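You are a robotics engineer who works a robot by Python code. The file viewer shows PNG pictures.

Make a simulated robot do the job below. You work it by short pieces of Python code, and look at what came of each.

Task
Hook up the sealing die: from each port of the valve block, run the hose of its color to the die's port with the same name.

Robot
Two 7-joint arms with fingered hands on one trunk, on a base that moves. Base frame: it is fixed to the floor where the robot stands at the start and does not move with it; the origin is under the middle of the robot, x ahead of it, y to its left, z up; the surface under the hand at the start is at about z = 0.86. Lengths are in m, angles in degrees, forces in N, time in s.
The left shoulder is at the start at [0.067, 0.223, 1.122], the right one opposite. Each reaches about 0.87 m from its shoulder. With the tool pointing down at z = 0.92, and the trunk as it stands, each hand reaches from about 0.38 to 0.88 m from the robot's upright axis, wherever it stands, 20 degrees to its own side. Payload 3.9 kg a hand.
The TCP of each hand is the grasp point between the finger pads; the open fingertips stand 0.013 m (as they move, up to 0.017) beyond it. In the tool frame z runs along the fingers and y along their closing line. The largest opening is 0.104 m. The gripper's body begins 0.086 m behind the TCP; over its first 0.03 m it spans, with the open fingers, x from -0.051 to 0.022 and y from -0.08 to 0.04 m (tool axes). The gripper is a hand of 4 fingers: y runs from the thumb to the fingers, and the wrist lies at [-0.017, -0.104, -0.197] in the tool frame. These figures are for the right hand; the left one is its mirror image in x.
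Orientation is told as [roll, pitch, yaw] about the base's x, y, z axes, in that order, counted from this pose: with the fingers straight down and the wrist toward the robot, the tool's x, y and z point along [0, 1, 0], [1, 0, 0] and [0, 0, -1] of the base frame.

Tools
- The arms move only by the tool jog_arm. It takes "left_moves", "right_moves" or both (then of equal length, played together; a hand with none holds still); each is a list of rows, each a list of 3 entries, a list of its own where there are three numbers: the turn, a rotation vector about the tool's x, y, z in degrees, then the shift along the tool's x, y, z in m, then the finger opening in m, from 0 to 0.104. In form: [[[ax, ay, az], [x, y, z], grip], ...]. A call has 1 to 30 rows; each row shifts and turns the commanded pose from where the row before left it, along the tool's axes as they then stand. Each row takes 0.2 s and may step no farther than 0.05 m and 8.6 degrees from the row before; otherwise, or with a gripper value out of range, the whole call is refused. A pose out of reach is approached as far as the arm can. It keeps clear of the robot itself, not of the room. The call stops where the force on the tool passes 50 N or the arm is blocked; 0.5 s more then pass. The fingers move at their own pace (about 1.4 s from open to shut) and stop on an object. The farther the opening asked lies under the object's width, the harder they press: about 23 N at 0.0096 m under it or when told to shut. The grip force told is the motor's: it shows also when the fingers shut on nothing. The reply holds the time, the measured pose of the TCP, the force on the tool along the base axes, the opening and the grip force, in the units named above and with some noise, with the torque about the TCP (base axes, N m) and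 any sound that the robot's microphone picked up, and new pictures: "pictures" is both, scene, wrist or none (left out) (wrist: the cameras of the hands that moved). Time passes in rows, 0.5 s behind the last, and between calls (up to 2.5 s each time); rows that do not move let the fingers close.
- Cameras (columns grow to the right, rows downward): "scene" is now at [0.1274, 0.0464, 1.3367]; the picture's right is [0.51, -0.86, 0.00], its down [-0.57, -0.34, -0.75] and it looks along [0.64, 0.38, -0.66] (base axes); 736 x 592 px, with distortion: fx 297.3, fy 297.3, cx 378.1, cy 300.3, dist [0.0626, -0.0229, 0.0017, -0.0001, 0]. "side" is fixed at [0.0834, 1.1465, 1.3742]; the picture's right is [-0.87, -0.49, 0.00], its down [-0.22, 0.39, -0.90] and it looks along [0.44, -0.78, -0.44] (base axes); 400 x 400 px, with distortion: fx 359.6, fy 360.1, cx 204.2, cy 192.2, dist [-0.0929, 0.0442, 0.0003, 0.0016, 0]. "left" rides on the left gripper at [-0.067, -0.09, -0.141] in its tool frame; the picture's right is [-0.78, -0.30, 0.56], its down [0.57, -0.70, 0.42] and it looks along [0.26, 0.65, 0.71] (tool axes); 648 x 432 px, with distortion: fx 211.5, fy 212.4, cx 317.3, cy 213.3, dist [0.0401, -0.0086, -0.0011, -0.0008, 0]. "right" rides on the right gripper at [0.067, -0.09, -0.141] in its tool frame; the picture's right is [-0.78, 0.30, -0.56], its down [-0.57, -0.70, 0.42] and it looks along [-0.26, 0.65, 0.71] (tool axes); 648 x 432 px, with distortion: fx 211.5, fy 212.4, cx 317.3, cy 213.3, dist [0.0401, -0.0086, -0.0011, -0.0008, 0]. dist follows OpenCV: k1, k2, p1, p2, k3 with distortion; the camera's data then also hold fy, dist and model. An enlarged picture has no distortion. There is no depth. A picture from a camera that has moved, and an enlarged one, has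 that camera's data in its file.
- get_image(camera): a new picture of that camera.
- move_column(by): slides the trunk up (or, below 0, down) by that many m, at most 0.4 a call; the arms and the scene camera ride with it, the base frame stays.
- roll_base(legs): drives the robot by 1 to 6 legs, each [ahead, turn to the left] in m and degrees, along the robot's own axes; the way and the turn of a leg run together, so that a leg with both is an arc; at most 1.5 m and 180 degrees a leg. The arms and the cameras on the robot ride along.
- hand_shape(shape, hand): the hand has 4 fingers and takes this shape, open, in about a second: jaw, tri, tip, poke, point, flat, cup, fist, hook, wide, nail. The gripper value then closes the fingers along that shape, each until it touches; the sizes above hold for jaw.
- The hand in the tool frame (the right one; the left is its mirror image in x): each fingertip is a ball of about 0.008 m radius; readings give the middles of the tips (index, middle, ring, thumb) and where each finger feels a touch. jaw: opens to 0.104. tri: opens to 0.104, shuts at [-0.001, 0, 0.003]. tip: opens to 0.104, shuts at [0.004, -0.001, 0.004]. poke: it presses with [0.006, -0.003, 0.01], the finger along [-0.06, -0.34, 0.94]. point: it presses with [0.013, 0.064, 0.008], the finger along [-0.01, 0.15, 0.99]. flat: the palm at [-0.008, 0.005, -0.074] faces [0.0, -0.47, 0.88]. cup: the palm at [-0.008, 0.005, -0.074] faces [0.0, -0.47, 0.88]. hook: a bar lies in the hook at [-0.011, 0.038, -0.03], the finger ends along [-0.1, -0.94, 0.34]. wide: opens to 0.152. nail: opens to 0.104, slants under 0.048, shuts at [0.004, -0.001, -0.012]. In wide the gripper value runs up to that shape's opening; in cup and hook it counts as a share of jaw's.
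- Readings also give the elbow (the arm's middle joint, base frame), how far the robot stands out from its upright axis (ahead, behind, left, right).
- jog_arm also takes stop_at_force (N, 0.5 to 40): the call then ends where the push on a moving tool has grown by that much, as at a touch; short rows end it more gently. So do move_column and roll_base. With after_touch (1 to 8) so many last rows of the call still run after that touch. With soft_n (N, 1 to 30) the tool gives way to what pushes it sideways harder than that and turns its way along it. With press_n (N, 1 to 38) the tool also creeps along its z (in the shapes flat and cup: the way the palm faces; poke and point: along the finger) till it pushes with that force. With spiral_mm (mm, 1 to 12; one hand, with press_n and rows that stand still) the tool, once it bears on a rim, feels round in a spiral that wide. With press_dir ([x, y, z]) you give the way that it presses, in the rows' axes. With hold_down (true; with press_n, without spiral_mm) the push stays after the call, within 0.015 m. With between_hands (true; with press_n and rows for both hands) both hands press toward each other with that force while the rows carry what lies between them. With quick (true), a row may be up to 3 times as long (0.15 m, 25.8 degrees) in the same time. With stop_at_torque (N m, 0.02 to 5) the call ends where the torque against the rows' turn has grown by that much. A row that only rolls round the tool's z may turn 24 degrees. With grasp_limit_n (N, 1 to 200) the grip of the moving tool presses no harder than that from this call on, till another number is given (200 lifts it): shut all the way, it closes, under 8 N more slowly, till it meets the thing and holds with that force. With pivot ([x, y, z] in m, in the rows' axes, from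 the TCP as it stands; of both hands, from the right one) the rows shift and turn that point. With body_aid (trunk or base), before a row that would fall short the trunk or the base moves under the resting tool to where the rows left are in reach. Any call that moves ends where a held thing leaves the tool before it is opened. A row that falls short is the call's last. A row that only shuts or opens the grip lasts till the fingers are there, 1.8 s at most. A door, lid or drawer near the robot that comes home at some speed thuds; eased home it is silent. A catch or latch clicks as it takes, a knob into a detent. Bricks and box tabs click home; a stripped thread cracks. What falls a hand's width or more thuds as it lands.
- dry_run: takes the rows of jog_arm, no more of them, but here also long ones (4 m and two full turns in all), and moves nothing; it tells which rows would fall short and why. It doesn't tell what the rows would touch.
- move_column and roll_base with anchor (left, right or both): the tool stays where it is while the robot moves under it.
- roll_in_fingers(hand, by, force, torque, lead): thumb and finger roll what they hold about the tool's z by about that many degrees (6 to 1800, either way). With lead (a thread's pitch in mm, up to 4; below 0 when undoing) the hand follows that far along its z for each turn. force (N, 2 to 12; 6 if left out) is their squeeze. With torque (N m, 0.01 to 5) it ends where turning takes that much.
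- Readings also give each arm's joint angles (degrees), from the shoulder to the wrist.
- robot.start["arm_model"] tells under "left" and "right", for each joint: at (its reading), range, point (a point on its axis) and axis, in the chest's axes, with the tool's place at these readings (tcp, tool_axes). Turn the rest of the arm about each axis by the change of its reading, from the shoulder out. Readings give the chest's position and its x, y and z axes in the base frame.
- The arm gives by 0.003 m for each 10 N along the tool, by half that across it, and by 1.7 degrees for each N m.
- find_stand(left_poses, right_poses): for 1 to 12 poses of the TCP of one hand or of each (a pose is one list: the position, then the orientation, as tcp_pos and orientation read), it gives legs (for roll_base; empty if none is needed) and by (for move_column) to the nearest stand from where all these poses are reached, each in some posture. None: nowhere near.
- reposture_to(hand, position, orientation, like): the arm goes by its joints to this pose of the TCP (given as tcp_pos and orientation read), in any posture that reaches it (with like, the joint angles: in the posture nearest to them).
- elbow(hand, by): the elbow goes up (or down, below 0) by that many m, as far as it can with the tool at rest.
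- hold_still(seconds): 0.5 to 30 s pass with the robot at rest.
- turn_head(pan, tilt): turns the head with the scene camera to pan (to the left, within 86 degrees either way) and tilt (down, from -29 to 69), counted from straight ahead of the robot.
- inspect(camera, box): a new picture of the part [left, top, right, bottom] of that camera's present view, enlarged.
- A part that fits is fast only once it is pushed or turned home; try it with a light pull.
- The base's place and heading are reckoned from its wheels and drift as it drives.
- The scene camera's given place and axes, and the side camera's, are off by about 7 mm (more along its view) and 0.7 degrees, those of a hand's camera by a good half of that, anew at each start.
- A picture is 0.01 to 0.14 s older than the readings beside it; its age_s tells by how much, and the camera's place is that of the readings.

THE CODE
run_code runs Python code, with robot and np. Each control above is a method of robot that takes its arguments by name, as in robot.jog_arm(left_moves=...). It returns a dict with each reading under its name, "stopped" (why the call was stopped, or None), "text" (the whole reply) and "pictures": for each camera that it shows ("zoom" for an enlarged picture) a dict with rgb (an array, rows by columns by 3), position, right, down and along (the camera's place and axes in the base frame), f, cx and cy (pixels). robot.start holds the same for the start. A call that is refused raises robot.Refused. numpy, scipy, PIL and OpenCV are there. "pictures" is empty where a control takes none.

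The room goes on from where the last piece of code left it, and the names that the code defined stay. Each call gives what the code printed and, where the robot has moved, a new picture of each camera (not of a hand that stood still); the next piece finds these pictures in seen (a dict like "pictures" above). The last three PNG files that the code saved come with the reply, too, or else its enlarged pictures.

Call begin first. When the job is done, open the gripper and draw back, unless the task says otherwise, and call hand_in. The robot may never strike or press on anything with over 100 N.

Request:
begin()

```text
The code runs in /workdir/runs/start0.
time_s: 0.0
left_tcp_pos: [0.3916, 0.4625, 1.1872]
left_orientation: [0.0, 0.0, 0.0]
left_ft_force: [0.0, 0.3, 0.1]
left_moment: [-0.03, 0.01, 0.01]
left_width: 0.1037
left_grip_force: 0.1
left_shape: jaw
left_fingertips: [[-0.0115, 0.0595, 0.0029], [0.0106, 0.0589, 0.0045], [0.0342, 0.0602, -0.0003], [-0.0008, -0.0603, 0.0009]]
left_joint angles: [-8.0, 82.2, 59.5, 118.4, 93.5, -104.9, 21.0]
left_elbow: [0.0675, 0.5153, 1.106]
right_tcp_pos: [0.6167, -0.066, 1.2137]
right_orientation: [0.1, 0.0, 0.1]
right_ft_force: [-0.5, -0.7, 0.4]
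right_moment: [0.01, 0.02, 0.04]
right_width: 0.1038
right_grip_force: 0.0
right_shape: jaw
right_fingertips: [[0.012, 0.0595, 0.0025], [-0.0109, 0.0604, 0.0039], [-0.0353, 0.0591, 0.0], [0.0, -0.0595, 0.0003]]
right_joint angles: [102.1, 51.1, -54.7, 72.0, -105.0, 94.1, -139.2]
right_elbow: [0.3361, -0.3274, 1.253]
trunk travel left (down, up): [-0.575, 0.365]
robot x, y, heading: [-0.0046, 0.0028, 0.2]
stands out: [0.695, 0.235, 0.576, 0.406]
chest position: [-0.0005, -0.0004, 1.1224]
chest axes: [[1.0, 0.0, -0.0002], [0.0, 1.0, -0.0001], [0.0002, 0.0001, 1.0]]
head pan, tilt: [30.9, 41.7]
at 0 s; pictures: scene, right, left, side
```

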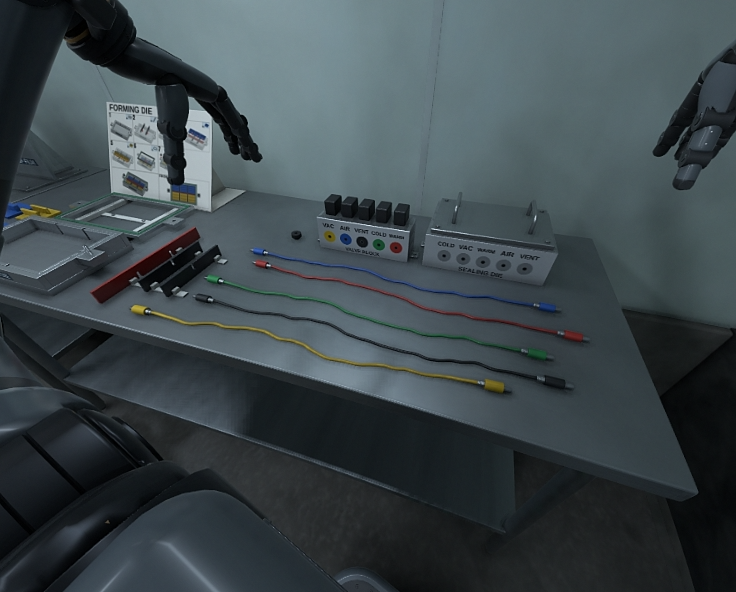

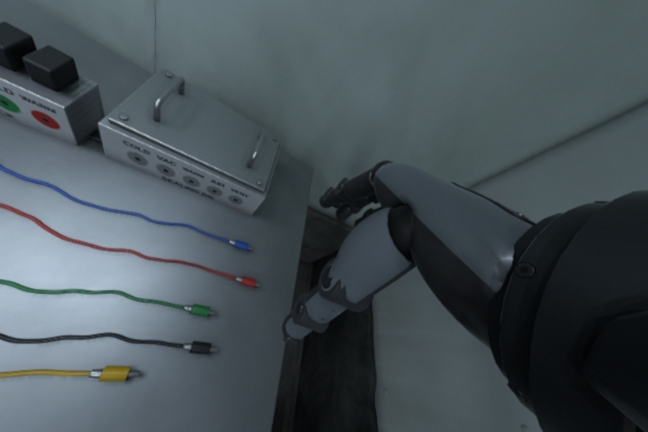

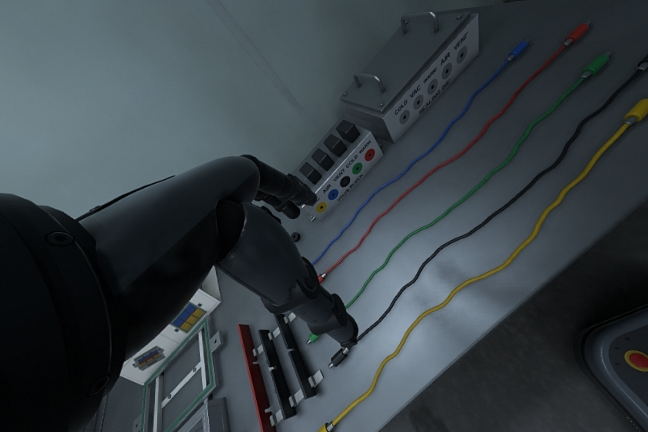

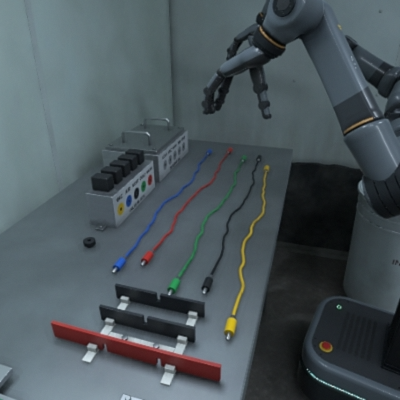

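```python
import json
print({k:(v if k not in('pictures','text') else None) for k,v in robot.start.items()})
from PIL import Image
def save(p,name): Image.fromarray(p['rgb']).save(name)
r=robot.inspect(camera='scene',box=[305,180,425,275]); z1=r['pictures']['zoom']; save(z1,'a.png'); print(r['text'])
r=robot.inspect(camera='scene',box=[415,180,565,295]); z2=r['pictures']['zoom']; save(z2,'b.png')
r=robot.inspect(camera='scene',box=[470,290,610,405]); z3=r['pictures']['zoom']; save(z3,'c.png')
print({k:v for k,v in z1.items() if k!='rgb'}, z1['rgb'].shape)
print({k:v for k,v in robot.start['pictures']['scene'].items() if k!='rgb'})
```

```text
{'stopped': None, 'text': None, 'time_s': 0.0, 'left_tcp_pos': [0.3916, 0.4625, 1.1872], 'left_orientation': [0.0, 0.0, 0.0], 'left_ft_force': [0.0, 0.3, 0.1], 'left_moment': [-0.03, 0.01, 0.01], 'left_width': 0.1037, 'left_grip_force': 0.1, 'left_shape': 'jaw', 'left_fingertips': [[-0.0115, 0.0595, 0.0029], [0.0106, 0.0589, 0.0045], [0.0342, 0.0602, -0.0003], [-0.0008, -0.0603, 0.0009]], 'left_joint angles': [-8.0, 82.2, 59.5, 118.4, 93.5, -104.9, 21.0], 'left_elbow': [0.0675, 0.5153, 1.106], 'right_tcp_pos': [0.6167, -0.066, 1.2137], 'right_orientation': [0.1, 0.0, 0.1], 'right_ft_force': [-0.5, -0.7, 0.4], 'right_moment': [0.01, 0.02, 0.04], 'right_width': 0.1038, 'right_grip_force': 0.0, 'right_shape': 'jaw', 'right_fingertips': [[0.012, 0.0595, 0.0025], [-0.0109, 0.0604, 0.0039], [-0.0353, 0.0591, 0.0], [0.0, -0.0595, 0.0003]], 'right_joint angles': [102.1, 51.1, -54.7, 72.0, -105.0, 94.1, -139.2], 'right_elbow': [0.3361, -0.3274, 1.253], 'trunk travel left (down, up)': [-0.575, 0.365], 'robot x, y, heading': [-0.0046, 0.0028, 0.2], 'stands out': [0.695, 0.235, 0.576, 0.406], 'chest position': [-0.0005, -0.0004, 1.1224], 'chest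 axes': [[1.0, 0.0, -0.0002], [0.0, 1.0, -0.0001], [0.0002, 0.0001, 1.0]], 'head pan, tilt': [30.9, 41.7], 'pictures': None, 'arm_model': {'left': {'at': [-8.01, 82.19, 59.49, 118.37, 93.54, -104.86, 21.01], 'range': [[-66.0, 170.0], [-23.0, 147.0], [-147.0, 147.0], [2.0, 144.0], [-164.0, 164.0], [-115.0, 115.0], [-172.0, 172.0]], 'point': [[0.0698, 0.1534, 0.0001], [0.067, 0.2228, 0.0003], [0.0618, 0.3087, -0.0111], [0.0681, 0.5132, -0.0146], [0.137, 0.5033, 0.0745], [0.2858, 0.4803, 0.2611], [0.3189, 0.4803, 0.2172]], 'axis': [[0.0, -0.9553, -0.2956], [0.9903, 0.0412, -0.133], [0.0589, -0.9895, 0.1319], [0.7891, -0.0348, -0.6133], [-0.566, 0.3468, -0.7479], [-0.287, -0.9334, -0.2156], [-0.6019, 0.0006, 0.7986]], 'slides': [False, False, False, False, False, False, False], 'tcp': [0.3903, 0.4634, 0.0646], 'tool_axes': [[0.0007, 1.0, -0.0002], [1.0, -0.0007, 0.0001], [0.0001, -0.0002, -1.0]]}, 'right': {'at': [102.09, 51.1, -54.72, 72.0, -105.03, 94.12, -139.17], 'range': [[-66.0, 170.0], [-23.0, 147.0], [-147.0, 147.0], [2.0, 144.0], [-164.0, 164.0], [-115.0, 115.0], [-172.0, 172.0]], 'point': [[0.0698, -0.1537, 0.0001], [0.0899, -0.2159, 0.0238], [0.1603, -0.2576, 0.0525], [0.3342, -0.3301, 0.1323], [0.4152, -0.2803, 0.1936], [0.5127, -0.0826, 0.288], [0.5458, -0.0826, 0.2441]], 'axis': [[0.0, -0.9554, 0.2954], [0.2096, -0.2888, -0.9342], [0.8114, -0.4817, 0.331], [-0.4862, -0.2421, 0.8396], [0.5592, 0.6521, 0.5118], [-0.5224, 0.7566, -0.3932], [0.6019, 0.0005, -0.7986]], 'slides': [False, False, False, False, False, False, False], 'tcp': [0.6171, -0.0657, 0.0914], 'tool_axes': [[-0.0003, 1.0, 0.0004], [1.0, 0.0003, 0.0], [0.0, 0.0004, -1.0]]}}}
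6.15 times; it has an f, cx and cy of its own
{'position': array([0.1274, 0.0464, 1.3367]), 'right': array([ 0.5139, -0.8578,  0.    ]), 'down': array([-0.5703, -0.3417, -0.747 ]), 'along': array([ 0.6408,  0.3839, -0.6648]), 'f': 1829.1, 'cx': 447.9, 'cy': 739.3, 'age_s': 0.095} (589, 736, 3)
{'position': array([0.1274, 0.0464, 1.3367]), 'right': array([ 0.5139, -0.8578,  0.    ]), 'down': array([-0.5703, -0.3417, -0.747 ]), 'along': array([ 0.6408,  0.3839, -0.6648]), 'f': 297.3, 'cx': 378.1, 'cy': 300.3, 'fy': 297.3, 'dist': array([ 0.0626, -0.0229,  0.0017, -0.0001,  0.    ]), 'model': 'radial', 'age_s': 0.095}
at 0 s; pictures: a.png, b.png, c.png
```

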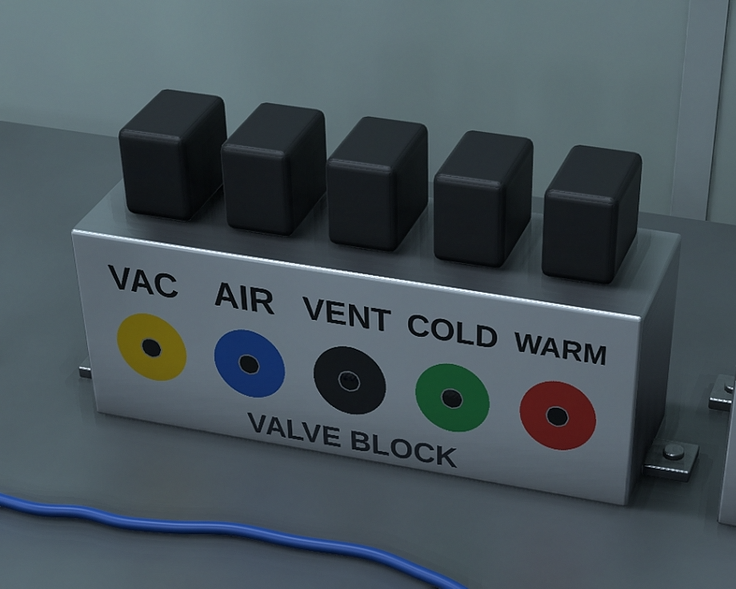

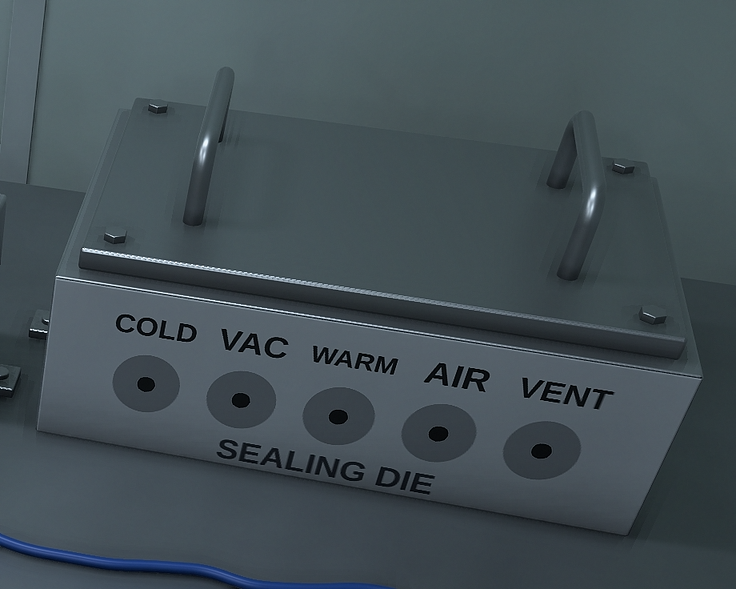

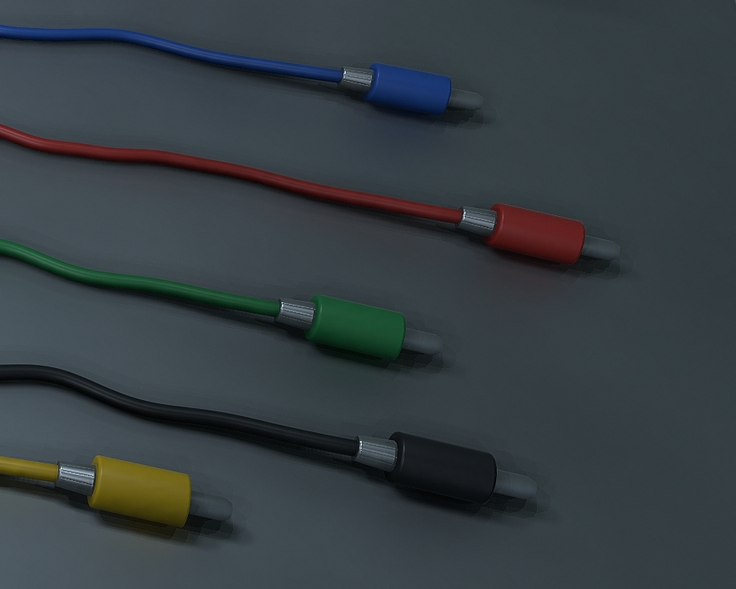

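```python
import cv2
from scipy.spatial.transform import Rotation as Rot
np.set_printoptions(precision=4,suppress=True,linewidth=150)
def ray(p,u,v):
    if 'dist' in p and p['dist'] is not None:
        K=np.array([[p['f'],0,p['cx']],[0,p.get('fy',p['f']),p['cy']],[0,0,1.]])
        x,y=cv2.undistortPointsIter(np.array([[[u,v]]],float),K,np.array(p['dist'],float),None,None,(3,50,1e-9))[0,0]
    else:
        x,y=(u-p['cx'])/p['f'],(v-p['cy'])/p['f']
    d=x*np.array(p['right'])+y*np.array(p['down'])+np.array(p['along'])
    return np.array(p['position'],float),d/np.linalg.norm(d)
def onz(p,u,v,z):
    o,d=ray(p,u,v); return o+d*(z-o[2])/d[2]
def onplane(p,u,v,p0,n):
    o,d=ray(p,u,v); return o+d*np.dot(np.array(p0)-o,n)/np.dot(d,n)
def proj(p,X):
    X=np.array(X,float)-np.array(p['position'])
    x,y,z=X@p['right'],X@p['down'],X@p['along']
    x/=z;y/=z
    if 'dist' in p:
        k1,k2,p1,p2,k3=p['dist']; r2=x*x+y*y; s=1+k1*r2+k2*r2*r2+k3*r2**3
        x,y=x*s+2*p1*x*y+p2*(r2+2*x*x), y*s+p1*(r2+2*y*y)+2*p2*x*y
    return np.array([p['cx']+p['f']*x,p['cy']+p.get('fy',p['f'])*y])
def tri(obs):
    A=np.zeros((3,3));b=np.zeros(3);rs=[]
    for p,u,v in obs:
        o,d=ray(p,u,v);M=np.eye(3)-np.outer(d,d);A+=M;b+=M@o;rs.append((o,M))
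    X=np.linalg.solve(A,b)
    return X,[round(float(np.linalg.norm(M@(X-o))),4) for o,M in rs]
def zoom(cam,box,name=None):
    z=robot.inspect(camera=cam,box=[int(b) for b in box])['pictures']['zoom']
    if name: save(z,name)
    return z
S0=robot.start['pictures']
for n,(u,v) in dict(blue=(409,89),red=(538,233),green=(357,327),black=(443,467),yellow=(141,491)).items(): print(n,onz(z3,u,v,0.868))
for u,v in [(99,412),(626,504)]: print('valve bottom',onz(z1,u,v,0.86))
for u,v in [(37,430),(627,535)]: print('die bottom',onz(z2,u,v,0.86))
z4=zoom('scene',[120,235,290,330],'a.png')
z5=zoom('side',[70,110,220,260],'b.png')
z6=zoom('left',[290,20,490,230],'c.png')
```

```text
blue [ 0.7559 -0.0244  0.868 ]
red [ 0.6912 -0.0824  0.868 ]
green [ 0.6031 -0.0281  0.868 ]
black [ 0.5533 -0.065   0.868 ]
yellow [0.4891 0.0234 0.868 ]
valve bottom [0.7061 0.5927 0.86  ]
valve bottom [0.768 0.335 0.86 ]
die bottom [0.7763 0.2925 0.86  ]
die bottom [ 0.8457 -0.0034  0.86  ]
at 0 s; pictures: a.png, b.png, c.png
```

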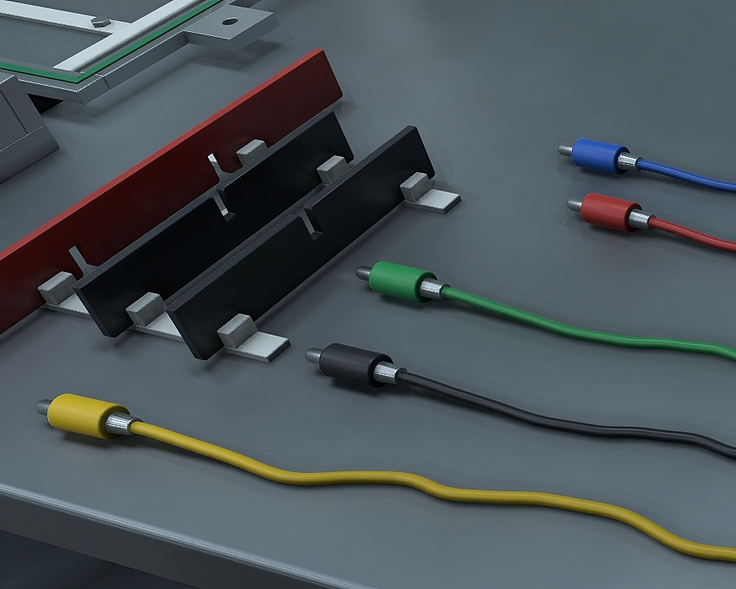

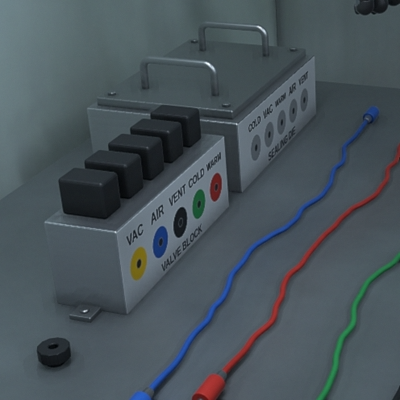

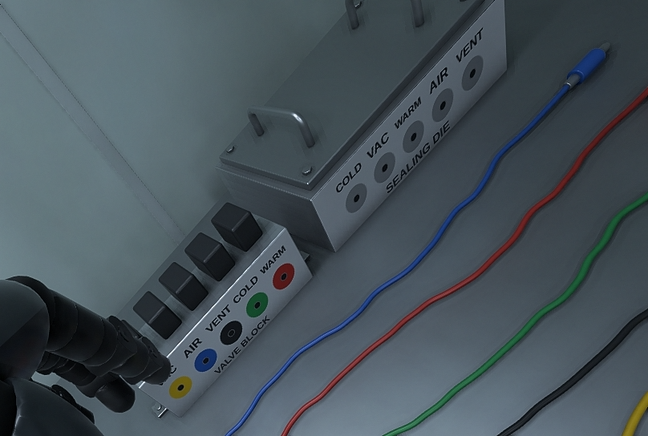

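```python
for n,(u,v) in dict(blue=(599,156),red=(610,212),green=(402,281),black=(355,365),yellow=(88,416)).items(): print(n,onz(z4,u,v,0.87))
vs=[(151,347),(249,364),(349,380),(452,397),(557,415)]
vl=[(181,387),(206,360),(231,333),(257,305),(284,276)]
vsd=[(139,264),(160,242),(180,222),(198,204),(216,187)]
ds=[(146,384),(241,400),(338,416),(438,433),(541,451)]
dl=[(356,198),(384,168),(413,137),(443,105),(472,73)]
dsd=[(256,148),(269,135),(281,122),(293,111),(304,100)]
for i in range(5): print('V',tri([(z1,*vs[i]),(z6,*vl[i]),(z5,*vsd[i])]))
for i in range(5): print('D',tri([(z2,*ds[i]),(z6,*dl[i]),(z5,*dsd[i])]))
print(tri([(z1,626,504),(z6,310,279)]),tri([(z2,37,430),(z6,334,254),(z5,241,192)]),tri([(z2,627,535),(z6,506,68)]))
sc=S0['scene']
for u,v in [(697,492),(592,238),(0,300),(240,190),(296,235)]: print(onz(sc,u,v,0.86))
```

```text
blue [0.5823 0.7149 0.87  ]
red [0.5419 0.6615 0.87  ]
green [0.4334 0.7106 0.87  ]
black [0.374  0.6698 0.87  ]
yellow [0.2801 0.7508 0.87  ]
V (array([0.6836, 0.5333, 0.9175]), [0.0059, 0.0042, 0.0042])
V (array([0.6947, 0.4876, 0.918 ]), [0.0051, 0.0037, 0.0036])
V (array([0.7051, 0.4422, 0.9189]), [0.0045, 0.0028, 0.0034])
V (array([0.7163, 0.3967, 0.919 ]), [0.0042, 0.0025, 0.0033])
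V (array([0.7262, 0.3506, 0.9199]), [0.0038, 0.0023, 0.0036])
D (array([0.7549, 0.2298, 0.9204]), [0.0024, 0.0013, 0.0035])
D (array([0.7658, 0.1845, 0.9206]), [0.0021, 0.0013, 0.0033])
D (array([0.7764, 0.1393, 0.9215]), [0.0014, 0.0011, 0.0025])
D (array([0.7866, 0.0939, 0.9218]), [0.0013, 0.0017, 0.003])
D (array([0.7974, 0.0489, 0.9222]), [0.0006, 0.0026, 0.003])
(array([0.7352, 0.3216, 0.8817]), [0.0022, 0.0022]) (array([0.744 , 0.281 , 0.8802]), [0.0029, 0.0002, 0.0026]) (array([ 0.814 , -0.0015,  0.883 ]), [0.0017, 0.0017])
[ 0.4742 -0.2535  0.86  ]
[ 1.1693 -0.0911  0.86  ]
[0.1389 1.0766 0.86  ]
[0.8746 1.1411 0.86  ]
[0.7207 0.7057 0.86  ]
at 0 s; pictures: none, as the robot has not moved
```

```python
for sh in ['tri','tip','jaw']:
    r=robot.hand_shape(shape=sh,hand='right')
    print(sh,'open',r['right_fingertips'])
    for w in [0.04,0.02]:
        r=robot.jog_arm(right_moves=[[[0,0,0],[0,0,0],w]])
        print(sh,w,r['right_width'],r['right_fingertips'])
    z=zoom('side',[180,0,320,140],f'{sh}.png')
print(r['text'])
```

```text
tri open [[0.012, 0.0595, 0.0025], [-0.0109, 0.0604, 0.0039], [-0.0296, -0.0074, -0.0514], [0.0, -0.0595, 0.0003]]
tri 0.04 0.0399 [[0.0092, 0.0264, 0.0039], [-0.0114, 0.0285, 0.0033], [-0.0304, -0.0069, -0.0539], [-0.0006, -0.028, 0.0027]]
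tri 0.02 0.0217 [[0.0082, 0.0177, 0.0034], [-0.0107, 0.0171, 0.0033], [-0.0304, -0.0069, -0.0539], [-0.0002, -0.0171, 0.0014]]
tip open [[0.0116, 0.0575, 0.0028], [-0.0108, -0.0041, -0.0422], [-0.0304, -0.0069, -0.0539], [0.0001, -0.0594, 0.0021]]
tip 0.04 0.0411 [[0.0087, 0.0275, 0.005], [-0.0108, -0.0026, -0.0458], [-0.0304, -0.0069, -0.0539], [-0.0003, -0.0283, 0.003]]
tip 0.02 0.019 [[0.008, 0.0179, 0.0035], [-0.0108, -0.0026, -0.0458], [-0.0304, -0.0069, -0.0539], [0.0005, -0.0193, 0.0025]]
jaw open [[0.0118, 0.0574, 0.0043], [-0.0113, 0.0569, 0.0043], [-0.0332, 0.0504, 0.002], [-0.0001, -0.0594, 0.0011]]
jaw 0.04 0.0398 [[0.0098, 0.0272, 0.004], [-0.0101, 0.0281, 0.0038], [-0.032, 0.028, 0.0012], [0.0001, -0.0279, 0.0032]]
jaw 0.02 0.0207 [[0.0078, 0.0178, 0.004], [-0.0112, 0.0177, 0.004], [-0.0315, 0.0178, 0.0009], [-0.0001, -0.0192, 0.003]]
time_s: 12.5
left_tcp_pos: [0.3915, 0.4625, 1.1872]
left_orientation: [0.0, 0.0, 0.0]
left_ft_force: [0.6, -0.3, -0.3]
left_mean force: [0.03, 0.09, 0.02]
left_moment: [0.0, 0.03, -0.01]
left_width: 0.1037
left_grip_force: 0.0
left_shape: jaw
left_fingertips: [[-0.0115, 0.0595, 0.0029], [0.0106, 0.0589, 0.0045], [0.0342, 0.0602, -0.0003], [-0.0008, -0.0603, 0.0009]]
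left_joint angles: [-8.0, 82.2, 59.5, 118.4, 93.5, -104.9, 21.0]
left_elbow: [0.0675, 0.5153, 1.106]
right_tcp_pos: [0.6167, -0.066, 1.2137]
right_orientation: [0.1, 0.0, 0.1]
right_ft_force: [-0.3, -0.3, 0.6]
right_mean force: [0.12, -0.08, 0.04]
right_moment: [0.0, -0.05, 0.0]
right_width: 0.0207
right_grip_force: 0.2
right_shape: jaw
right_fingertips: [[0.0078, 0.0178, 0.004], [-0.0112, 0.0177, 0.004], [-0.0315, 0.0178, 0.0009], [-0.0001, -0.0192, 0.003]]
right_joint angles: [102.1, 51.1, -54.7, 72.0, -105.0, 94.1, -139.2]
right_elbow: [0.3332, -0.3298, 1.2532]
right joints allow a turn about the tool's z of: [80.0, -30.0]
trunk travel left (down, up): [-0.575, 0.365]
robot x, y, heading: [-0.0046, 0.0028, 0.2]
stands out: [0.675, 0.235, 0.576, 0.406]
chest position: [-0.0005, -0.0004, 1.1224]
chest axes: [[1.0, 0.0, -0.0001], [0.0, 1.0, -0.0001], [0.0001, 0.0001, 1.0]]
head pan, tilt: [30.9, 41.7]
at 12 s; pictures: scene, right, side, tri.png, tip.png, jaw.png
```

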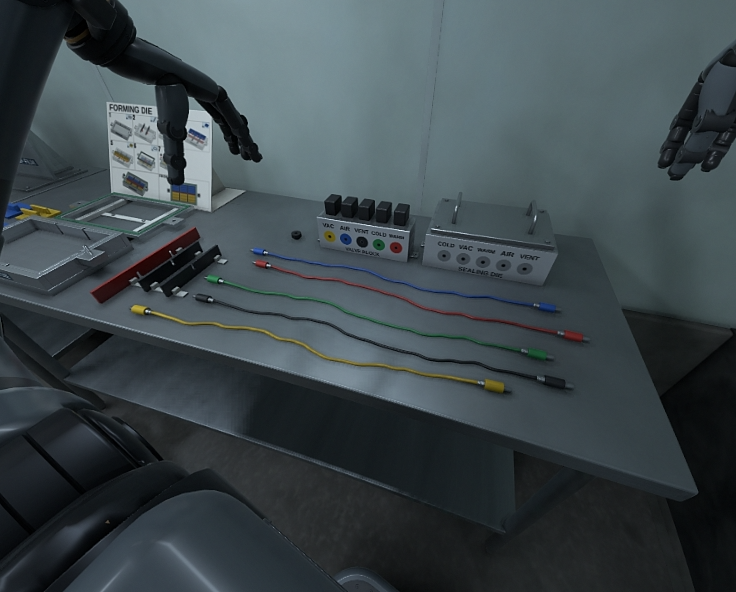

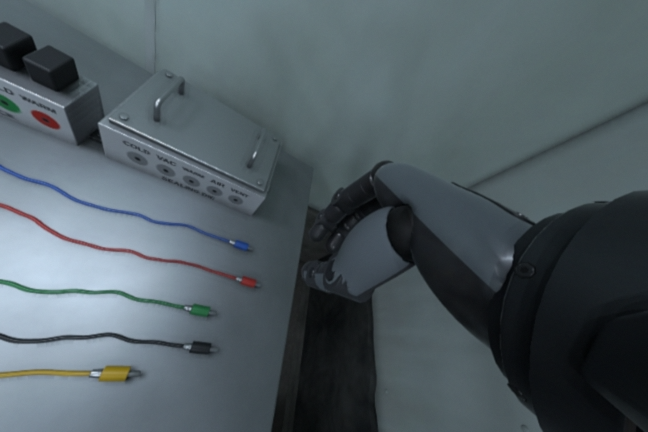

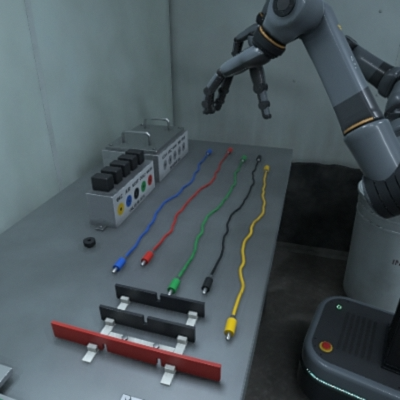

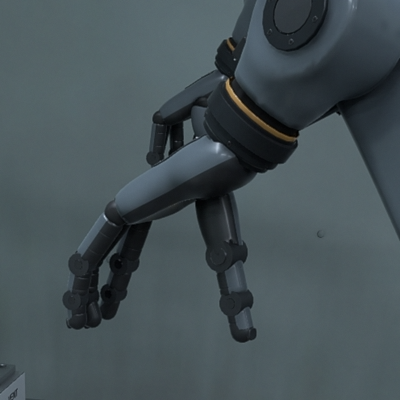

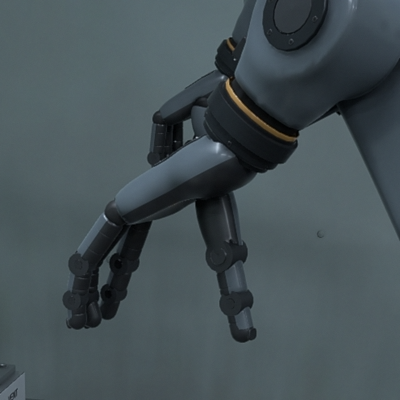

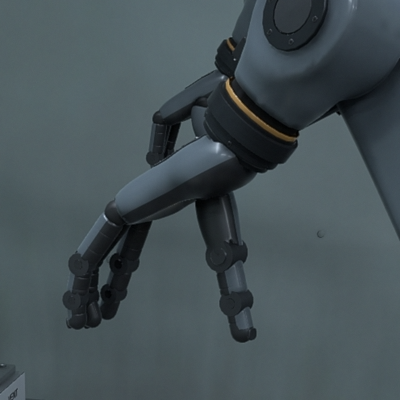

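```python
r=robot.turn_head(pan=-60,tilt=50); h1=r['pictures']['scene']; save(h1,'a.png')
r=robot.turn_head(pan=85,tilt=55); h2=r['pictures']['scene']; save(h2,'b.png')
r=robot.turn_head(pan=0,tilt=69); h3=r['pictures']['scene']; save(h3,'c.png')
r=robot.turn_head(pan=15,tilt=40); h4=r['pictures']['scene']
for h in (h1,h2,h3,h4): print(h['position'])
```

```text
[ 0.0914 -0.0711  1.3242]
[0.0571 0.0767 1.3173]
[0.1091 0.0001 1.3009]
[0.1384 0.0237 1.3393]
at 21 s; pictures: scene, side, a.png, b.png, c.png
```

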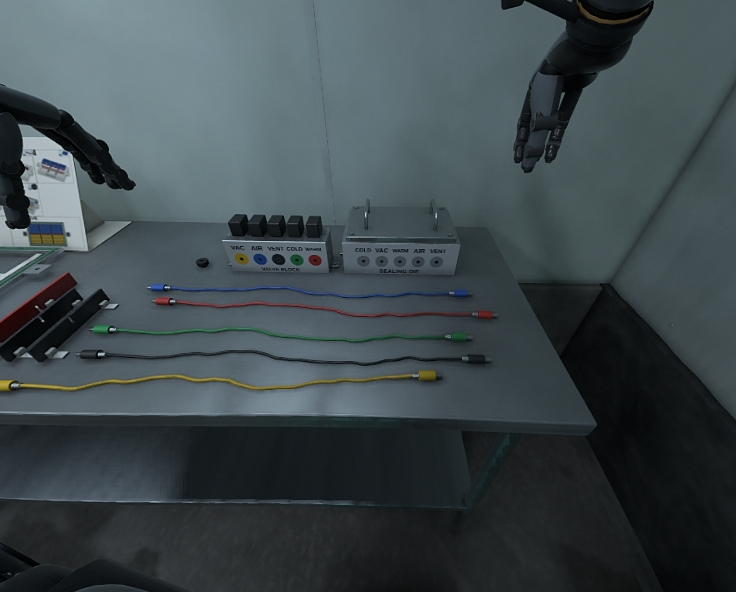

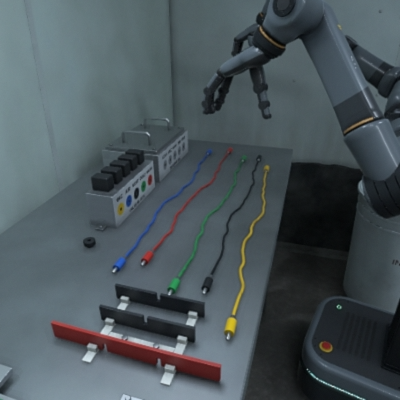

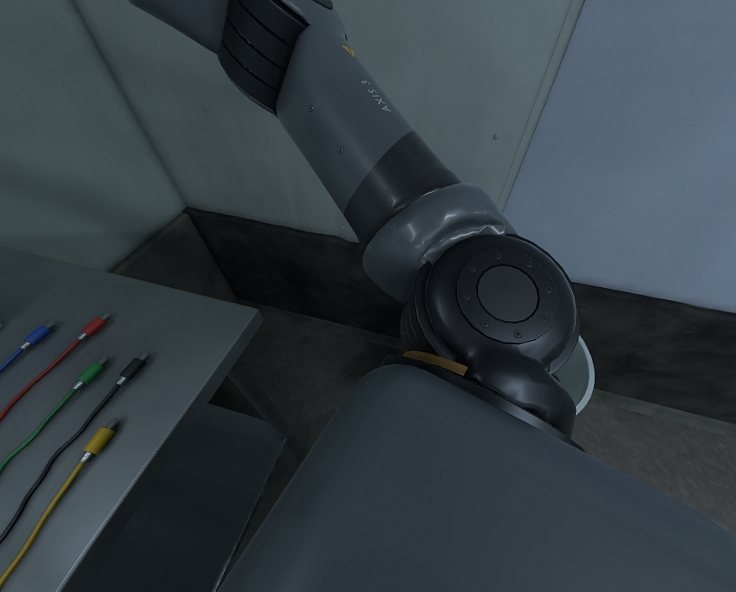

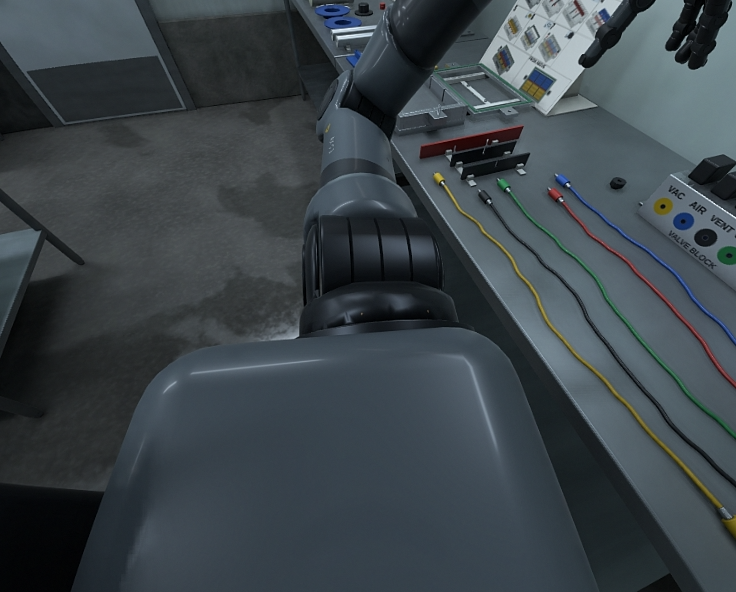

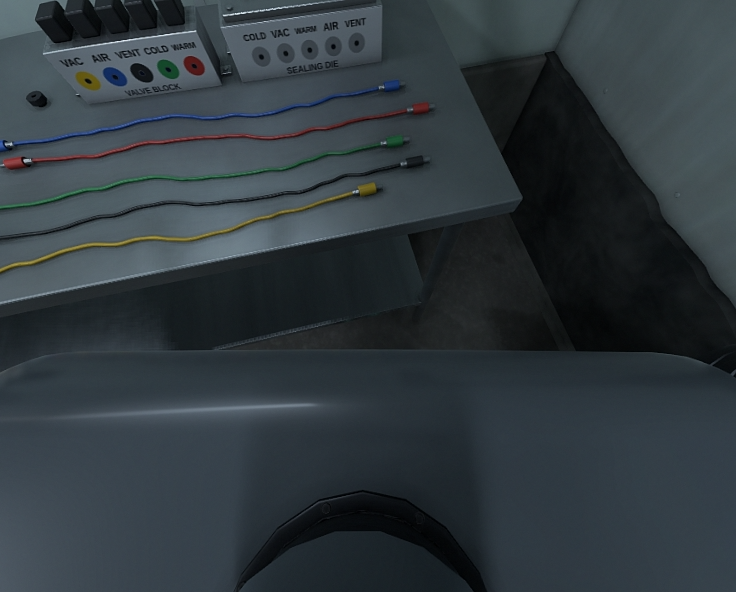

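```python
from scipy.optimize import least_squares
AM=robot.start['arm_model']
R0=np.array([[0,1,0],[1,0,0],[0,0,-1.]]).T
def o2R(o): return Rot.from_euler('xyz',o,degrees=True).as_matrix()@R0
def R2o(R): return Rot.from_matrix(R@R0.T).as_euler('xyz',degrees=True)
def rodr(a,th):
    K=np.array([[0,-a[2],a[1]],[a[2],0,-a[0]],[-a[1],a[0],0]]);return np.eye(3)+np.sin(th)*K+(1-np.cos(th))*K@K
def fk(h,q,pts=False):
    m=AM[h];R=np.eye(3);t=np.zeros(3);P=[]
    for i in range(7):
        a=np.array(m['axis'][i]);a=a/np.linalg.norm(a);p=np.array(m['point'][i])
        P.append(R@p+t)
        Ri=rodr(a,np.radians(q[i]-m['at'][i])); ti=p-Ri@p
        t=R@ti+t;R=R@Ri
    out=(R@np.array(m['tcp'])+t,R@np.array(m['tool_axes']).T)
    return out+(np.array(P),) if pts else out
def ik(h,p,R,q0,wm=0.002):
    rg=np.array(AM[h]['range']);mid=rg.mean(1);hw=(rg[:,1]-rg[:,0])/2
    def f(q):
        pp,RR=fk(h,q);return np.r_[(pp-p),0.3*Rot.from_matrix(RR@R.T).as_rotvec(),wm*((q-mid)/hw)**3]
    s=least_squares(f,np.clip(q0,rg[:,0]+1,rg[:,1]-1),bounds=(rg[:,0],rg[:,1]),x_scale=50,max_nfev=60)
    return s.x,np.linalg.norm(s.fun[:6]),np.min(np.minimum(s.x-rg[:,0],rg[:,1]-s.x))
print(onz(h3,575,350,0),onz(h3,510,215,0),onz(h1,260,305,0),onz(h1,736,420,0),onz(h1,590,375,0.4), onz(h2,40,232,0.86))
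def gripR(h,head,tilt=10,roll=0):
    # plug axis horizontal with heading head; index side toward the nipple; hand leans away from the nipple by tilt
    a=np.array([np.cos(np.radians(head)),np.sin(np.radians(head)),0]);dn=np.array([0,0,-1.])
    t=np.radians(tilt); z=dn*np.cos(t)+a*np.sin(t); x=a*np.cos(t)-dn*np.sin(t)
    if h=='left': x=-x
    R=np.c_[x,np.cross(z,x),z]
    return rodr(a,np.radians(roll))@R
import time;t0=time.time()
rng=np.random.default_rng(0)
def best(h,p,R,n=4):
    rg=np.array(AM[h]['range']);out=[]
    for k in range(n):
        q0=np.array(AM[h]['at']) if k==0 else rng.uniform(rg[:,0],rg[:,1])*0.7
        q,e,m=ik(h,p,R,q0)
        if e<0.002: out.append((m,q))
    return max(out,key=lambda x:x[0]) if out else (None,None)
for dz in [-0.2,-0.35]:
  for x in [0.55,0.7]:
    for y in [-0.5,-0.3,-0.1,0.1]:
        m,q=best('right',np.array([x,y,dz]),gripR('right',0))
        print(dz,x,y,None if m is None else (round(m),q.round()))
print(time.time()-t0)
```

```text
[ 0.3852 -0.8496  0.    ] [ 1.091  -0.6867  0.    ] [ 1.2121 -0.6686  0.    ] [-0.9871 -1.2225  0.    ] [-0.2816 -0.8152  0.4   ] [-0.6175  0.6397  0.86  ]
-0.2 0.55 -0.5 (33, array([  79.,   94.,  -85.,   92., -114.,   82.,  -68.]))
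-0.2 0.55 -0.3 (24, array([ 103.,   73., -106.,  100., -104.,   91.,  -41.]))
-0.2 0.55 -0.1 (23, array([ 114.,   38., -113.,   86.,  -84.,   92.,  -26.]))
-0.2 0.55 0.1 (14, array([ 114.,    1., -110.,   45.,  -73.,  101.,  -30.]))
-0.2 0.7 -0.5 (40, array([  86.,   63.,  -95.,   45., -107.,   75.,  -82.]))
-0.2 0.7 -0.3 (29, array([  97.,   49., -103.,   56., -102.,   86.,  -60.]))
-0.2 0.7 -0.1 (21, array([ 101.,   20., -105.,   37.,  -93.,   94.,  -54.]))
-0.2 0.7 0.1 None
-0.35 0.55 -0.5 (42, array([  66.,   83.,  -89.,   84., -122.,   69.,  -56.]))
-0.35 0.55 -0.3 (33, array([  84.,   62., -105.,   92., -115.,   82.,  -32.]))
-0.35 0.55 -0.1 (29, array([  95.,   29., -111.,   77.,  -97.,   86.,  -20.]))
-0.35 0.55 0.1 (13, array([  91.,  -10., -102.,   29.,  -97.,   97.,  -30.]))
-0.35 0.7 -0.5 (38, array([ 51.,  46., -54.,  50.,  34., -77., 113.]))
-0.35 0.7 -0.3 (39, array([  81.,   39., -100.,   45., -109.,   76.,  -56.]))
-0.35 0.7 -0.1 (19, array([ 71.,   9., -76.,  42.,  46., -96., 142.]))
-0.35 0.7 0.1 None
9.735767364501953
at 21 s; pictures: none, as the robot has not moved
```

```python
LP=[(0.705,0.539),(0.655,0.50),(0.565,0.57),(0.50,0.545),(0.431,0.638)]
VP=[(0.765,0.363),(0.765,0.175)]
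def rel(st,n,t,z,head):
    sn,stt,sh,cz=st;c,s=np.cos(np.radians(sh)),np.sin(np.radians(sh));dn,dt=n-sn,t-stt
    return np.array([c*dn+s*dt,-s*dn+c*dt,z-cz]),head-sh
for st in [(0.05,0.6,0,1.2),(0.05,0.7,0,1.2),(0.08,0.7,-15,1.25),(0.08,0.6,0,1.3),(0.08,0.7,0,1.3),(0.05,0.6,-20,1.2),(0.1,0.75,-25,1.25)]:
    print(st)
    for seed in ([81,39,-100,45,-109,76,-56],[51,46,-54,50,34,-77,113]):
        q=np.array(seed,float);res=[]
        for (n,t) in VP[::-1]:
            p,hd=rel(st,n,t,0.92,0);q,e,m=ik('right',p,gripR('right',hd),q);res.append((round(e,3),round(m)))
        qv=q.copy()
        for (n,t) in [LP[0],LP[3],LP[4]]:
            q=qv.copy()
            for s in (0.33,0.66,1):
                p,hd=rel(st,VP[0][0]*(1-s)+n*s,VP[0][1]*(1-s)+t*s,0.92-0.04*s,90*s);q,e,m=ik('right',p,gripR('right',hd),q)
            res.append((round(e,3),round(m)))
        print('  ',[(float(a),b) for a,b in res],qv.round(),q.round())
```

```text
(0.05, 0.6, 0, 1.2)
   [(0.0, 40), (0.0, 32), (0.0, 50), (0.0, 18), (0.0, 19)] [  89.   34. -102.   43. -103.   83.  -57.] [ 106.   33. -108.  125. -133.   65.  -46.]
   [(0.0, 26), (0.0, 23), (0.0, 49), (0.0, 11), (0.0, 14)] [ 81.  38. -91.  67.  64. -92. 142.] [ 15.  24. -66. 130. -10. -94.  76.]
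(0.05, 0.7, 0, 1.2)
   [(0.0, 24), (0.0, 37), (0.0, 45), (0.0, 14), (0.0, 6)] [  86.   45. -100.   46. -107.   78.  -63.] [  82.   64.  -97.  138. -145.   67.  -68.]
   [(0.0, 36), (0.0, 26), (0.0, 45), (0.0, 7), (0.0, 6)] [ 73.  48. -83.  68.  56. -89. 134.] [-18.  10. -44. 138. -19. -83.  37.]
(0.08, 0.7, -15, 1.25)
   [(0.014, 0), (0.0, 19), (0.0, 41), (0.0, 20), (0.0, 13)] [  84.   15.  -95.   21. -111.   74.  -71.] [  86.   40. -104.  127. -151.   63.  -64.]
   [(0.006, 19), (0.0, 30), (0.0, 54), (0.0, 18), (0.0, 16)] [ 71.  18. -77.  44.  43. -85. 126.] [ -8.  17. -57. 128. -15. -76.  45.]
(0.08, 0.6, 0, 1.3)
   [(0.0, 42), (0.0, 37), (0.0, 35), (0.0, 6), (0.0, 19)] [  80.   32. -102.   45. -108.   78.  -49.] [  99.   16. -119.  117. -145.   66.  -30.]
   [(0.0, 30), (0.0, 17), (0.0, 54), (0.0, 22), (0.0, 26)] [ 46.  17. -39.  56.   5. -98. 124.] [ -9.  17. -62. 118. -28. -74.  66.]
(0.08, 0.7, 0, 1.3)
   [(0.0, 26), (0.0, 43), (0.0, 41), (0.0, 9), (0.0, 1)] [  77.   43. -100.   48. -111.   72.  -55.] [  80.   48. -114.  131. -163.   68.  -50.]
   [(0.0, 42), (0.0, 22), (0.0, 51), (0.0, 16), (0.0, 15)] [ 41.  23. -30.  58.   2. -93. 115.] [-17.  31. -52. 129. -21. -66.  61.]
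(0.05, 0.6, -20, 1.2)
   [(0.028, 0), (0.029, 0), (0.0, 38), (0.0, 32), (0.0, 34)] [  87.   -5.  -40.    8. -164.   80.  -75.] [ 106.   17. -101.  110. -130.   58.  -61.]
   [(0.02, 19), (0.022, 15), (0.0, 37), (0.0, 24), (0.0, 23)] [  91.   -8. -115.   21.   89.  -77.  125.] [ 45.  18. -83. 121.   9. -87.  88.]
(0.1, 0.75, -25, 1.25)
   [(0.044, 1), (0.009, 0), (0.0, 23), (0.0, 27), (0.0, 12)] [  81.    2.  -41.    8. -164.   71.  -83.] [  71.   47.  -92.  128. -152.   59.  -87.]
   [(0.036, 19), (0.002, 19), (0.0, 48), (0.0, 19), (0.0, 13)] [  84.   -1. -115.   21.   83.  -68.  118.] [  1.  27. -61. 131.  -4. -73.  47.]
at 21 s; pictures: none, as the robot has not moved
```

```python
r=robot.turn_head(pan=80,tilt=0); h1=r['pictures']['scene']; save(h1,'a.png'); print(proj(h1,[0.0834,1.1465,1.3742]))
r=robot.turn_head(pan=15,tilt=40); h4=r['pictures']['scene']
zA=zoom('scene',[400,330,500,400],'b.png')
zB=zoom('scene',[215,205,335,285],'c.png')
```

```text
[329.7351 310.3556]
at 24 s; pictures: scene, side, a.png, b.png, c.png
```

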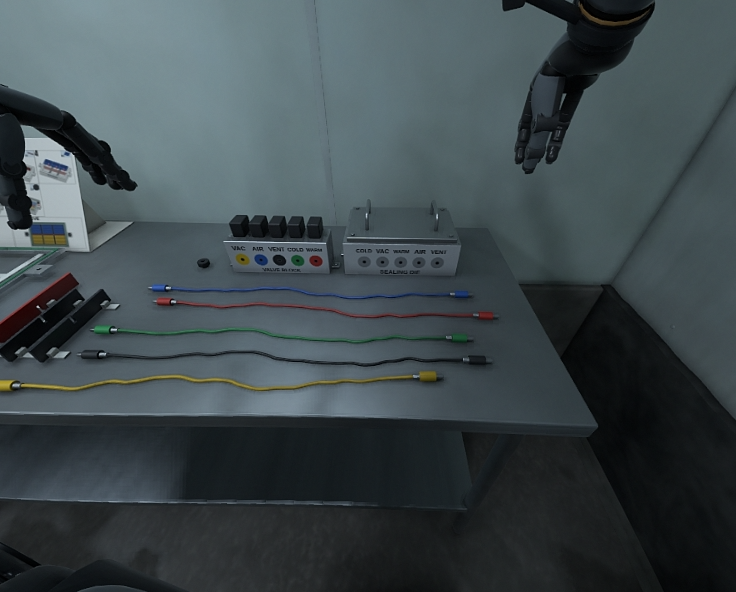

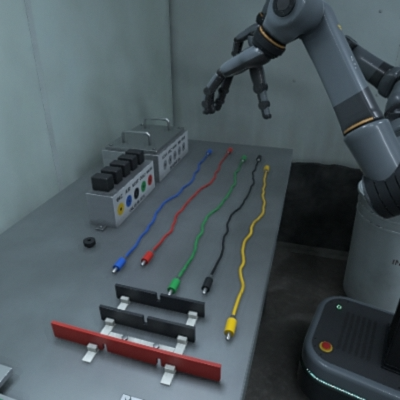

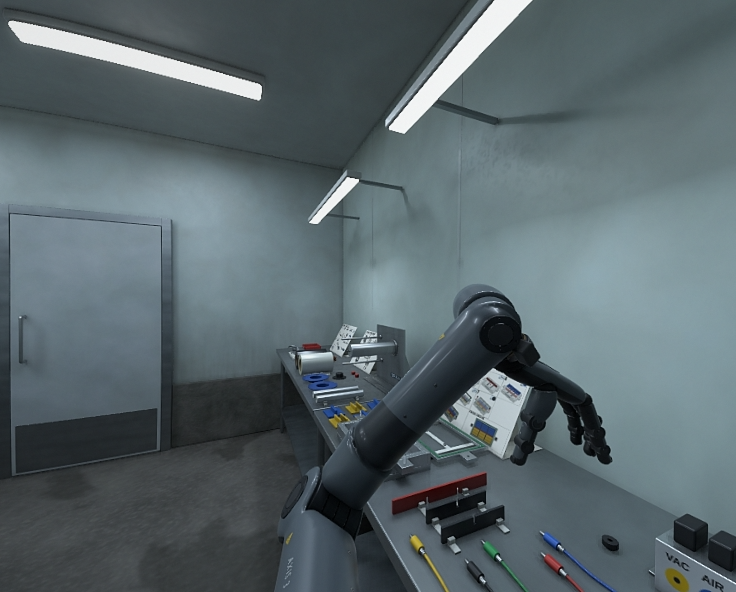

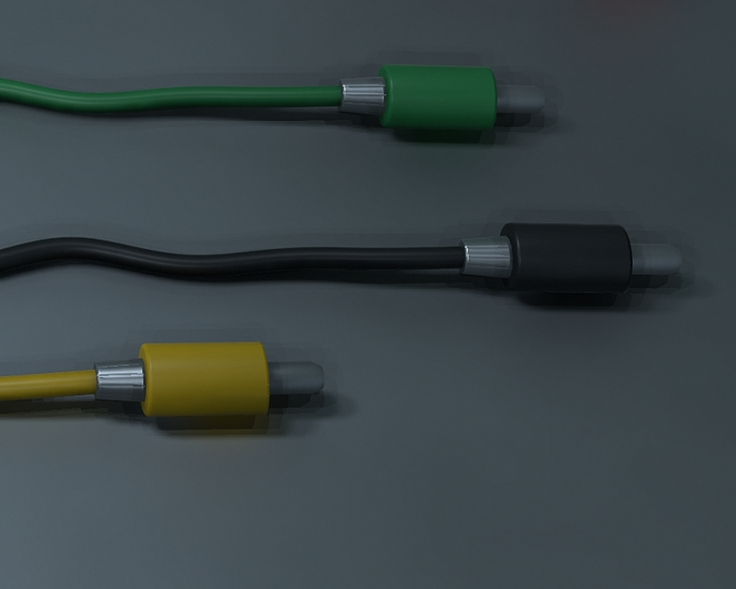

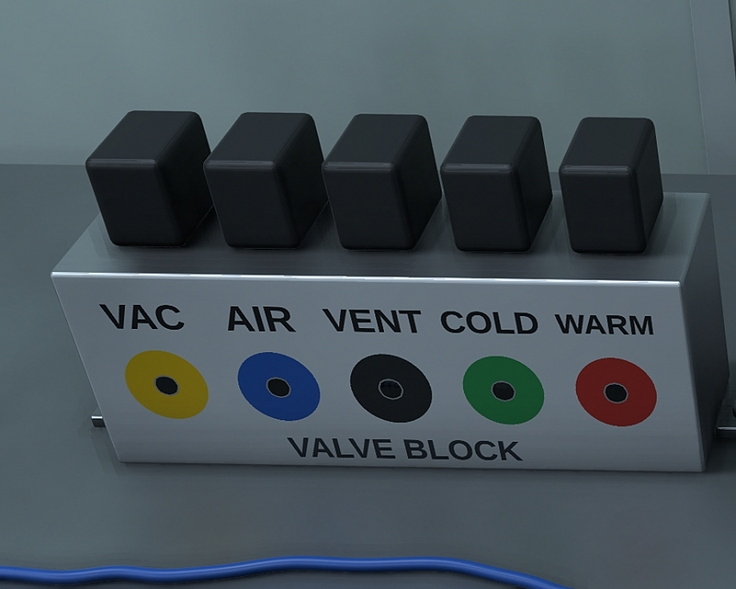

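```python
ST={'r':None}
GR={'left':0.104,'right':0.02}
def upd(r): ST['r']=r; return r
def pose(h,r=None):
    r=r or ST['r']; return np.array(r[h+'_tcp_pos']),o2R(r[h+'_orientation'])
def mkrows(p0,Ra,way,g,step=0.03,astep=6.0):
    rows=[];p,R=np.array(p0,float),Ra
    for (p1,R1) in way:
        p1=np.array(p1,float); R1=R if R1 is None else R1
        rv=Rot.from_matrix(R.T@R1).as_rotvec()
        n=int(max(1,np.ceil(np.linalg.norm(p1-p)/step-1e-6),np.ceil(np.degrees(np.linalg.norm(rv))/astep-1e-6)))
        dR=Rot.from_rotvec(rv/n).as_matrix();dp=(p1-p)/n
        for i in range(n):
            rows.append([[float(a) for a in np.degrees(rv/n)],[float(a) for a in R.T@dp],float(g)]);R=R@dR
        p=p1
    return rows
def brief(h,r=None):
    r=r or ST['r']
    keys=[h+'_tcp_pos',h+'_orientation',h+'_ft_force',h+'_mean force',h+'_width',h+'_grip_force',h+'_joint angles',h+'_elbow']
    print(' | '.join(f"{k.replace(h+'_','')}={r[k]}" for k in keys if k in r),'| stopped=',r['stopped'])
    for l in r['text'].split('\n'):
        if not l.startswith(('left_','right_','time_s','trunk','robot x','stands','chest','head','left joints','right joints')) or (l.startswith(h+'_') and 'touch' in l): print('   ',l)
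def go(h,way,g=None,step=0.03,astep=6.0,quiet=False,still=0,**kw):
    if g is not None: GR[h]=g
    p,R=pose(h);rows=mkrows(p,R,way,GR[h],step,astep)+[[[0,0,0],[0,0,0],float(GR[h])]]*still
    for i in range(0,len(rows),30):
        r=upd(robot.jog_arm(**{h+'_moves':rows[i:i+30]},**kw))
        if r['stopped']: break
    if not quiet or r['stopped']: brief(h)
    return r
def dry(h,way,step=0.04,astep=8):
    p,R=pose(h);rows=mkrows(p,R,way,GR[h],step,astep)
    r=robot.dry_run(**{h+'_moves':rows[:30]});print(len(rows),r['text']);return r
upd(robot.hand_shape(shape='tri',hand='right'));upd(robot.hand_shape(shape='tri',hand='left'))
GR['left']=GR['right']=0.045
r=upd(robot.move_column(by=0.08))
dry('right',[([0.5,-0.2,1.15],o2R([0,0,0]))])
dry('left',[([0.36,0.36,1.1],o2R([0,0,0]))])
print(r['text'])
```

```text
6 every row is in reach
right fingertips at the last pose, as now bent (base frame): [[0.557, -0.189, 1.148], [0.559, -0.212, 1.147], [0.491, -0.23, 1.204], [0.439, -0.201, 1.15]]
5 left hand would fall short: row 4, 5 (row 4: joint 4 at its end (1 is at the shoulder); short by 0.018 m and 0.0 degrees; another posture of the arm reaches the last pose; with body_aid the robot looks for a place from which the rows are in reach)
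left fingertips at the last pose, as now bent (base frame): [[0.419, 0.348, 1.098], [0.42, 0.371, 1.097], [0.353, 0.391, 1.155], [0.3, 0.361, 1.1]]
time_s: 28.3
left_tcp_pos: [0.3908, 0.4631, 1.2656]
left_orientation: [0.0, 0.1, 0.0]
left_ft_force: [0.2, 0.1, 0.2]
left_moment: [-0.01, 0.0, 0.01]
left_width: 0.1037
left_grip_force: 0.1
left_shape: tri
left_fingertips: [[-0.0115, 0.0595, 0.0029], [0.0106, 0.0589, 0.0045], [0.0298, -0.0073, -0.0536], [-0.0008, -0.0603, 0.0009]]
left_joint angles: [-8.1, 82.0, 59.4, 118.5, 93.4, -104.7, 21.0]
left_elbow: [0.0705, 0.5141, 1.1843]
right_tcp_pos: [0.6186, -0.0648, 1.2931]
right_orientation: [0.1, 0.1, 0.1]
right_ft_force: [-0.2, 0.1, -0.2]
right_moment: [-0.02, -0.01, 0.0]
right_width: 0.0962
right_grip_force: 0.0
right_shape: tri
right_fingertips: [[0.0122, 0.0582, 0.0027], [-0.0108, 0.0601, 0.0045], [-0.0298, -0.0067, -0.0524], [0.0, -0.0602, 0.001]]
right_joint angles: [102.1, 51.2, -54.9, 72.1, -104.9, 94.0, -139.1]
right_elbow: [0.3327, -0.3282, 1.3365]
trunk travel left (down, up): [-0.655, 0.285]
robot x, y, heading: [-0.0046, 0.0028, 0.2]
stands out: [0.696, 0.235, 0.576, 0.406]
chest position: [0.0005, 0.0004, 1.2022]
chest axes: [[1.0, 0.0, -0.0005], [0.0, 1.0, -0.0002], [0.0005, 0.0002, 1.0]]
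head pan, tilt: [15.1, 39.9]
at 30 s; pictures: scene, right, left, side
```

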